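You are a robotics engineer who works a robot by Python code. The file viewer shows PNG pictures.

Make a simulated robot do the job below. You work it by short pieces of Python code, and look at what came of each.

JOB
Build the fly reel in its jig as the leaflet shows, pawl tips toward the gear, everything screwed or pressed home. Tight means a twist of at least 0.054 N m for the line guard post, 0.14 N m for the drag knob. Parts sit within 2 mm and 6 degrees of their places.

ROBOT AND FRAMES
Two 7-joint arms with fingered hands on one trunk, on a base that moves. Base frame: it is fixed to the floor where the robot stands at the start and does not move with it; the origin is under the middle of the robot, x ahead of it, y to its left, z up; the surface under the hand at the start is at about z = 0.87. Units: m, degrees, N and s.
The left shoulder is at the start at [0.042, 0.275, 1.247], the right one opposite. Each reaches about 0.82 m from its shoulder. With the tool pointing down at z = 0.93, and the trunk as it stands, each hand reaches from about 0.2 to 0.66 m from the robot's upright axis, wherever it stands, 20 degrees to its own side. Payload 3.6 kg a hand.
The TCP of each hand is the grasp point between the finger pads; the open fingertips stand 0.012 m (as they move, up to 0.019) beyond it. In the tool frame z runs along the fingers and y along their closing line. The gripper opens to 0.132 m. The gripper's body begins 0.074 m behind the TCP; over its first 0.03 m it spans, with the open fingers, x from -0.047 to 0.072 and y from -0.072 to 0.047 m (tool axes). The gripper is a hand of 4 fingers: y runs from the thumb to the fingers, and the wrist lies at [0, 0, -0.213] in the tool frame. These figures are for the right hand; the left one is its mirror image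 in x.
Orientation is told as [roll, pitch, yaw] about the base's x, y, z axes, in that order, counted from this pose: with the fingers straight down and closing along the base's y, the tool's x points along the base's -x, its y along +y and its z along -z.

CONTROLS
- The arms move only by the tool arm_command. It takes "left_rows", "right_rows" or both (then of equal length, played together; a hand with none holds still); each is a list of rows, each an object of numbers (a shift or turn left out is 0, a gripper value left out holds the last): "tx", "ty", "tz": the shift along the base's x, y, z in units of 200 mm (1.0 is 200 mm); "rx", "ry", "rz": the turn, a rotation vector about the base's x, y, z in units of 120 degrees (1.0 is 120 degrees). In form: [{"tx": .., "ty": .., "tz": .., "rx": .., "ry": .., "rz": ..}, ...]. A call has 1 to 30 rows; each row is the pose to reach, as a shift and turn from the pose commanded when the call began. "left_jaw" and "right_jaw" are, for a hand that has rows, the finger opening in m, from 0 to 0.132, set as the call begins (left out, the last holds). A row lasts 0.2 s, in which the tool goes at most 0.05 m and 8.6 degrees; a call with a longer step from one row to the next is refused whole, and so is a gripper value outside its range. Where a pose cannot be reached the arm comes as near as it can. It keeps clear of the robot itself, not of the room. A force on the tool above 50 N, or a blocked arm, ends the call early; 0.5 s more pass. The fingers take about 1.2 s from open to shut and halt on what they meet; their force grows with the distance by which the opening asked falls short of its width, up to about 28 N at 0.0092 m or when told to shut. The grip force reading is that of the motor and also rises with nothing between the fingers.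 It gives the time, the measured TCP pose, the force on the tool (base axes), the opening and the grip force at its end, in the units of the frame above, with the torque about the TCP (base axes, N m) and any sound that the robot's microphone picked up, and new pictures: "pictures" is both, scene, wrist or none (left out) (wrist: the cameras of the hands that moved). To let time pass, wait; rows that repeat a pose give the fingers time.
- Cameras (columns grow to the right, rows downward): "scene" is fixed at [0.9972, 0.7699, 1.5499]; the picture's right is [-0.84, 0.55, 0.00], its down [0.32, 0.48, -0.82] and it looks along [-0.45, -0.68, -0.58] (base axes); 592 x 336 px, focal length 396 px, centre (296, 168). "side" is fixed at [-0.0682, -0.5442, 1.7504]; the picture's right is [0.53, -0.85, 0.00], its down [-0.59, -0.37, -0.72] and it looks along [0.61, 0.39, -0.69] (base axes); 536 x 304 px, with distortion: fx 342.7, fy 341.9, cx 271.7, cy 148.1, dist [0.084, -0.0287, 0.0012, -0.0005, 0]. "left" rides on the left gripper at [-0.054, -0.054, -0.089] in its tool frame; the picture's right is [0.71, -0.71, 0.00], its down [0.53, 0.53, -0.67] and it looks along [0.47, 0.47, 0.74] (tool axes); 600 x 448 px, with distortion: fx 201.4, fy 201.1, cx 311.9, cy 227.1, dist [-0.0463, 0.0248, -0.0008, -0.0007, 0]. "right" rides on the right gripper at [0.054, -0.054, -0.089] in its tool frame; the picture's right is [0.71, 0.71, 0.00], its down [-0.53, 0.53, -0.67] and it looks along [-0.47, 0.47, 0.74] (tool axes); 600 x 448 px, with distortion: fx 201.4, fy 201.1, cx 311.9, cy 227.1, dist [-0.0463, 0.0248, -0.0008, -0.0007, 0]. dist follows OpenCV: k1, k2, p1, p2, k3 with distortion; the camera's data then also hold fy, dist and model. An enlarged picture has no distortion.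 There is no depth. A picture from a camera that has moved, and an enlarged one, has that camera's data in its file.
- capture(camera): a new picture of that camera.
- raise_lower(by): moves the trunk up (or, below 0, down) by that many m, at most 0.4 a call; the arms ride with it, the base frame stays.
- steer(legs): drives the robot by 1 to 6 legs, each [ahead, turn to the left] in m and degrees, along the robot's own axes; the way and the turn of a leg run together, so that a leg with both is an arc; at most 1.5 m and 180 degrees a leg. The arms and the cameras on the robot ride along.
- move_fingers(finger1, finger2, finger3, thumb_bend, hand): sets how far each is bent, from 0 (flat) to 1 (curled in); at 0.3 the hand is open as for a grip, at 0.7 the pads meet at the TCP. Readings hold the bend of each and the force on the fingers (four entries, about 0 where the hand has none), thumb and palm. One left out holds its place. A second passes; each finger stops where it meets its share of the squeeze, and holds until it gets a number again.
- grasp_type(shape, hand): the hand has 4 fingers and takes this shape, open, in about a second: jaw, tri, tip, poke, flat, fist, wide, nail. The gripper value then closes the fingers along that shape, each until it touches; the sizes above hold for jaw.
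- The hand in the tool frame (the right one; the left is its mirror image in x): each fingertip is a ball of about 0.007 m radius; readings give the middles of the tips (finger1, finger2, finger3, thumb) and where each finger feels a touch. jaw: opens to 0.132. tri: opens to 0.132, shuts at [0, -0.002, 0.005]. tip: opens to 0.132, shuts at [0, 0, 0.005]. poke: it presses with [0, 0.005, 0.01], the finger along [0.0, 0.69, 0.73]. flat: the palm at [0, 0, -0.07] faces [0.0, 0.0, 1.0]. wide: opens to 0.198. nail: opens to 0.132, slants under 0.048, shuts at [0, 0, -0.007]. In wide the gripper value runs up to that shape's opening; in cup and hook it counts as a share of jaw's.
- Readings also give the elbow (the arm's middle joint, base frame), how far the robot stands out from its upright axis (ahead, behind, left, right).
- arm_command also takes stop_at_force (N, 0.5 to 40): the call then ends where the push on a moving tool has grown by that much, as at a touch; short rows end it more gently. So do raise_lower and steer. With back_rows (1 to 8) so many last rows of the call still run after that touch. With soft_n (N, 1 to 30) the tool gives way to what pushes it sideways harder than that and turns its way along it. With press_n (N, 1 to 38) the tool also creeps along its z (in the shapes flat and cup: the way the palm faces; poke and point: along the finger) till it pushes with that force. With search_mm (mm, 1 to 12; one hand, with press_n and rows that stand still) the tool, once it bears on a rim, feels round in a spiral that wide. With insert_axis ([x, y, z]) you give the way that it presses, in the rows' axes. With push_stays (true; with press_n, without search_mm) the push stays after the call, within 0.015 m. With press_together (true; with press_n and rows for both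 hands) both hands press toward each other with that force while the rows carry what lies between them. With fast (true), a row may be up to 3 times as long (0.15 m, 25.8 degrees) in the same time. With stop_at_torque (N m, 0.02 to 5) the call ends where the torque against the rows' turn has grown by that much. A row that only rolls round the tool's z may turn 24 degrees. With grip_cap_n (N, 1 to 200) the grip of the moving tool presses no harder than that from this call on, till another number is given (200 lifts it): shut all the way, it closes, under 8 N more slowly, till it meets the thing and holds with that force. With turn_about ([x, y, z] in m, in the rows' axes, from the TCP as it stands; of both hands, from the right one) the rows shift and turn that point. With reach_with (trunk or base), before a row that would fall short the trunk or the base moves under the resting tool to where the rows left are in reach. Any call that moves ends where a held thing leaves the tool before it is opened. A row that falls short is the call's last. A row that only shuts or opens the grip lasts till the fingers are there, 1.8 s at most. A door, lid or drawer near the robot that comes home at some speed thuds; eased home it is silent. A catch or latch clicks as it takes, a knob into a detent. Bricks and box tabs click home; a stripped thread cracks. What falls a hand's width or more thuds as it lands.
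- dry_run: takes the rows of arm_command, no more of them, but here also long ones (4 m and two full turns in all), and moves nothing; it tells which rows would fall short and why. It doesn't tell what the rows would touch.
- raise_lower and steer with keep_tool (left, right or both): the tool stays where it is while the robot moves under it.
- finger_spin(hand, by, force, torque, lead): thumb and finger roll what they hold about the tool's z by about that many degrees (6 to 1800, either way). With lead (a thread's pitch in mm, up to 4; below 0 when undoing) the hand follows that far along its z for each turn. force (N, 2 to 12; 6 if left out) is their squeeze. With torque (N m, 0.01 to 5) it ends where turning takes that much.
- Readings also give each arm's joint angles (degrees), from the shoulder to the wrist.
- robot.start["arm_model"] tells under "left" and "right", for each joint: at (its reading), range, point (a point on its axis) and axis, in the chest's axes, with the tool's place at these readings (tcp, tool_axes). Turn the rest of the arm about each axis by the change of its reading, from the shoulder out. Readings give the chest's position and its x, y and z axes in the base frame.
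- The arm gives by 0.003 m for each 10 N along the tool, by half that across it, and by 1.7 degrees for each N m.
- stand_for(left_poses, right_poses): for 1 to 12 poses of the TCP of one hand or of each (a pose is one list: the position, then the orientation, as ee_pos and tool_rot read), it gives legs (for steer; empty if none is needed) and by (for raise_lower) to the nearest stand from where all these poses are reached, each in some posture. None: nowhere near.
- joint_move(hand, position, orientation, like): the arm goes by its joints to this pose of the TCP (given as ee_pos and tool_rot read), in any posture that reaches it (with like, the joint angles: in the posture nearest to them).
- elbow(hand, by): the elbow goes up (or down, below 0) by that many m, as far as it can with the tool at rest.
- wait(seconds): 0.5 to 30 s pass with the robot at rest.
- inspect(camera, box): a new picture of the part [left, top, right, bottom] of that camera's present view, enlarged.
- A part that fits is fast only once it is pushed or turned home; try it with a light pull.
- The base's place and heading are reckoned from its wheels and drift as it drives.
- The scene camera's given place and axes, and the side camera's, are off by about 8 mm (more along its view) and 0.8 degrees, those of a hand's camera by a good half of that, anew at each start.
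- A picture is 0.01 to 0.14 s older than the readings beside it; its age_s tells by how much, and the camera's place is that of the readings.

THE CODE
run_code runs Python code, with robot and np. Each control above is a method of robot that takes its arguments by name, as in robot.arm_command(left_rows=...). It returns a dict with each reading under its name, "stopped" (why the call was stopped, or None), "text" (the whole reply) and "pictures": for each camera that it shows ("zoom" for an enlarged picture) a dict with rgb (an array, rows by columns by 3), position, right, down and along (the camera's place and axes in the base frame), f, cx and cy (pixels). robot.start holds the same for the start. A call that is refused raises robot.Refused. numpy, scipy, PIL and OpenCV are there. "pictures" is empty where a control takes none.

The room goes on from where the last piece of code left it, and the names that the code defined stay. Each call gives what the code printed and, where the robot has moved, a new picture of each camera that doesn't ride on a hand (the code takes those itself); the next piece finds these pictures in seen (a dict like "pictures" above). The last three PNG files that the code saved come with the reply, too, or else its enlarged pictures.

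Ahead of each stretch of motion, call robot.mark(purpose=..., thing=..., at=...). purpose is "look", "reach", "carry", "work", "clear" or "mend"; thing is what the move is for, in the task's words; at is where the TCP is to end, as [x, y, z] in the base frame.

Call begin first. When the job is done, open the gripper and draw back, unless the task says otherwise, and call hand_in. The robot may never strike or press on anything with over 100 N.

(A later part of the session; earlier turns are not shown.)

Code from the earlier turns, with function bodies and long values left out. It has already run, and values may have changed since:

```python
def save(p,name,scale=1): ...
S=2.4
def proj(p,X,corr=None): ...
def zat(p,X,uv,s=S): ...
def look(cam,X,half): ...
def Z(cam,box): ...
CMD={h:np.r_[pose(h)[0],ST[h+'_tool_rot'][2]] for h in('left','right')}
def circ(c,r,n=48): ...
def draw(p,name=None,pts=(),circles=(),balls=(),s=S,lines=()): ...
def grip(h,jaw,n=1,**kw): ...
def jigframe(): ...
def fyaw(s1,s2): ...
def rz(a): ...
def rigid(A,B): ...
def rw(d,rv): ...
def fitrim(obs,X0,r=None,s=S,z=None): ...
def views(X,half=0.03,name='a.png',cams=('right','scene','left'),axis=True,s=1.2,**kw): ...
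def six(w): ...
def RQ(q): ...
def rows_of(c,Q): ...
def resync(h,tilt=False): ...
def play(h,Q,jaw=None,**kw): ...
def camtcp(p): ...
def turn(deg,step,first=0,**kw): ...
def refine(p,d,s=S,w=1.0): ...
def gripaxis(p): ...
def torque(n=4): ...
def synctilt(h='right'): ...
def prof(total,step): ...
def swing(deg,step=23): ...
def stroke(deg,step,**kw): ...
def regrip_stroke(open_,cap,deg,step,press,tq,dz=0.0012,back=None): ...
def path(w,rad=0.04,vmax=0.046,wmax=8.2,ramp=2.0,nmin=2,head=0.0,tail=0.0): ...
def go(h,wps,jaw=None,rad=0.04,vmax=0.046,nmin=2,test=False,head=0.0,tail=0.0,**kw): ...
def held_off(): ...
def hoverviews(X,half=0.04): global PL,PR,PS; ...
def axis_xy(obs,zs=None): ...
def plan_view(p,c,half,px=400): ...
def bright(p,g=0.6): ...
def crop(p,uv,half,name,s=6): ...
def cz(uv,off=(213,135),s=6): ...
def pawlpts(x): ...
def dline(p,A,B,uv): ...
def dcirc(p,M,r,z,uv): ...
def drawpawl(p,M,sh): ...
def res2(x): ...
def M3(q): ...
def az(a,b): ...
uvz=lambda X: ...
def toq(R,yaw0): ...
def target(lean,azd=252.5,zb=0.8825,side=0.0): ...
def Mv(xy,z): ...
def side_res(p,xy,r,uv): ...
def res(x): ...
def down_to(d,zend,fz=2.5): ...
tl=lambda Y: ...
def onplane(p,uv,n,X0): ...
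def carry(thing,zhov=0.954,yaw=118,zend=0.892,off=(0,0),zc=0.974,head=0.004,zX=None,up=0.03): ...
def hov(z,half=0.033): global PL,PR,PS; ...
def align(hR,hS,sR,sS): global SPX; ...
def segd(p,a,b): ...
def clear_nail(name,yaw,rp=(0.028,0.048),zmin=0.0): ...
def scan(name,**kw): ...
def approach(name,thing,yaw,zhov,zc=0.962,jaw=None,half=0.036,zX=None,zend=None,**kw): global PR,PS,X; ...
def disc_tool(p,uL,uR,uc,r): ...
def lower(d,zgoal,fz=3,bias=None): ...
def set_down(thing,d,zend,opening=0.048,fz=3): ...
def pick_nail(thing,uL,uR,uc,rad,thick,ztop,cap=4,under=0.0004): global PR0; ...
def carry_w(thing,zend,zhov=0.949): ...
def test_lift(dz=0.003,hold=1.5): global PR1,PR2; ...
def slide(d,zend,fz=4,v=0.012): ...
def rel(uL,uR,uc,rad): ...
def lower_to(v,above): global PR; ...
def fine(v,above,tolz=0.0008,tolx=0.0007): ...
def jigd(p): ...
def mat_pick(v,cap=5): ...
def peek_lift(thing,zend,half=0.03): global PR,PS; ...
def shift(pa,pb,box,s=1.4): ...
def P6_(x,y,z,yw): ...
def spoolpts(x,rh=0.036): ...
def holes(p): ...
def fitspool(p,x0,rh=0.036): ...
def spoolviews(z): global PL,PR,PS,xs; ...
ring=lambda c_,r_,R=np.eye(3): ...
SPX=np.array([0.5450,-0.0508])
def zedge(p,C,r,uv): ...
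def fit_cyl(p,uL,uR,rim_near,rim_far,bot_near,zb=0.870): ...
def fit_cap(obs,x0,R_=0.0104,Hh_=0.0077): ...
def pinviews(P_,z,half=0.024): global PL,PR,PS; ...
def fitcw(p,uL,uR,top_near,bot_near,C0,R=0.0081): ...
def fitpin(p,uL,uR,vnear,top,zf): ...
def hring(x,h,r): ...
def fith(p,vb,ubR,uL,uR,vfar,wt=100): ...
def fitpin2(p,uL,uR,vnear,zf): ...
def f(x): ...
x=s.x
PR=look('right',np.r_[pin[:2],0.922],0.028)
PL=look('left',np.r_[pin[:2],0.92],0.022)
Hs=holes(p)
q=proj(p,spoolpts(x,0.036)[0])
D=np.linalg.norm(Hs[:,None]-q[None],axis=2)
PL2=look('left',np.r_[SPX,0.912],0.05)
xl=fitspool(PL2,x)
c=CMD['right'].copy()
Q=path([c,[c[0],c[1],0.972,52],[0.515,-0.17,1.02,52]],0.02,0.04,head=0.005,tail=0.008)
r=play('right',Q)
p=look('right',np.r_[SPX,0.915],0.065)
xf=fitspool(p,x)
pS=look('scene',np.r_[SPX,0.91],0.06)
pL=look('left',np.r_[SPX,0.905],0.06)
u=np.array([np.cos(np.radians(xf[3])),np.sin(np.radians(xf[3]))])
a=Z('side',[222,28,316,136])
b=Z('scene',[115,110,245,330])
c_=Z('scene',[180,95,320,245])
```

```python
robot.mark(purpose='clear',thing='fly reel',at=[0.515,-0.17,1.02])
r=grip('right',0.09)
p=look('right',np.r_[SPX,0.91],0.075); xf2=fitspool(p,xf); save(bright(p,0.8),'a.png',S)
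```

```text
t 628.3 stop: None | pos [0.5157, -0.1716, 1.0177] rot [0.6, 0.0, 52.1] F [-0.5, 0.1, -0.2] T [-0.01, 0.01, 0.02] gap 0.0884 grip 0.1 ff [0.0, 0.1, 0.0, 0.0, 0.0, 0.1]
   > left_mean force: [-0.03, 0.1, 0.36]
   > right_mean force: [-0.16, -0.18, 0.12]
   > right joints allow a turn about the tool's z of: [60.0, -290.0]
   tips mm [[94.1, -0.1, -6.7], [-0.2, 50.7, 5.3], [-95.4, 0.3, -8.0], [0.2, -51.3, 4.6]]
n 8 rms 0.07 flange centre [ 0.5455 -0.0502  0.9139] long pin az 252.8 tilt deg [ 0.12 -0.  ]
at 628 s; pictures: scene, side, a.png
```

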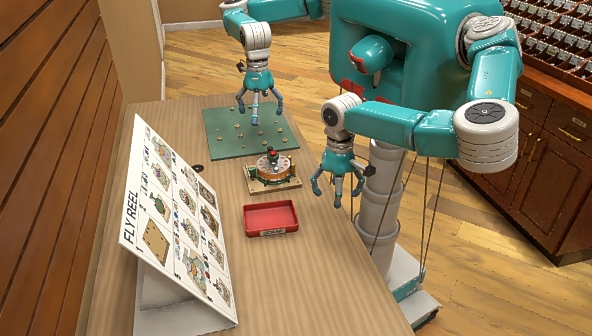

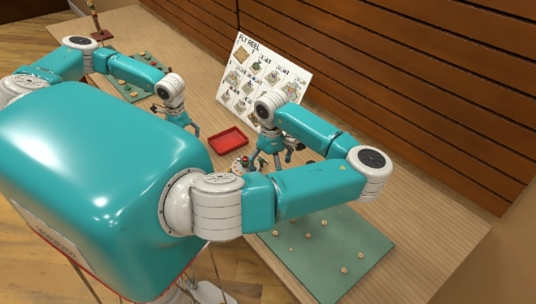

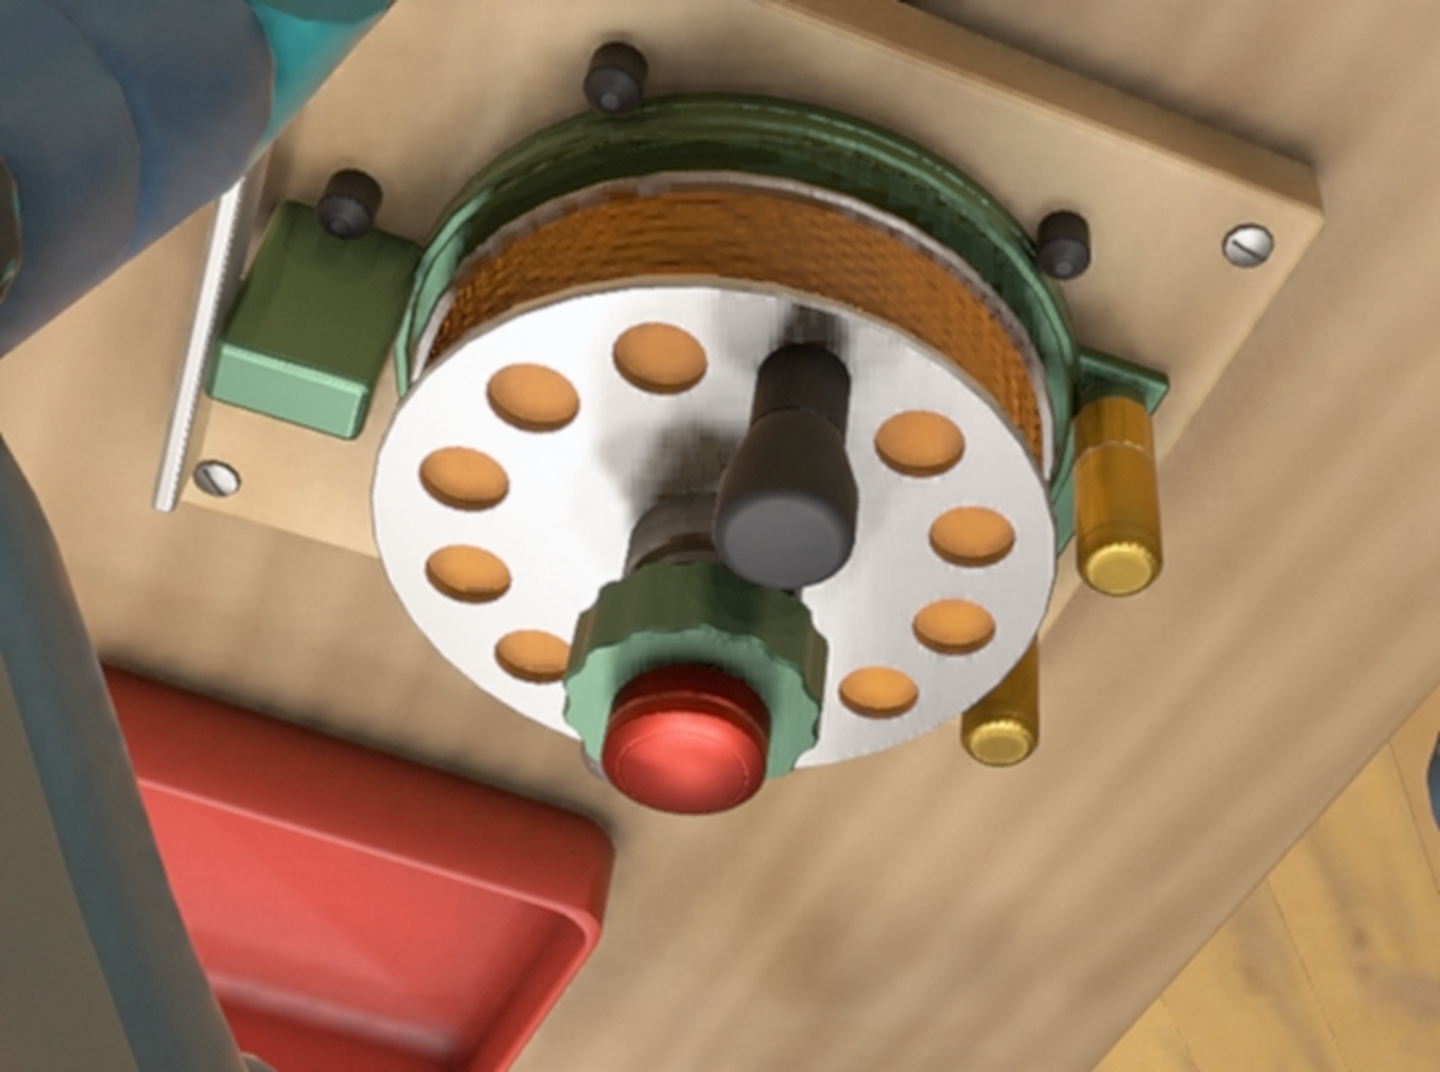

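Request:
hand_in()

```text
Handed in.
```

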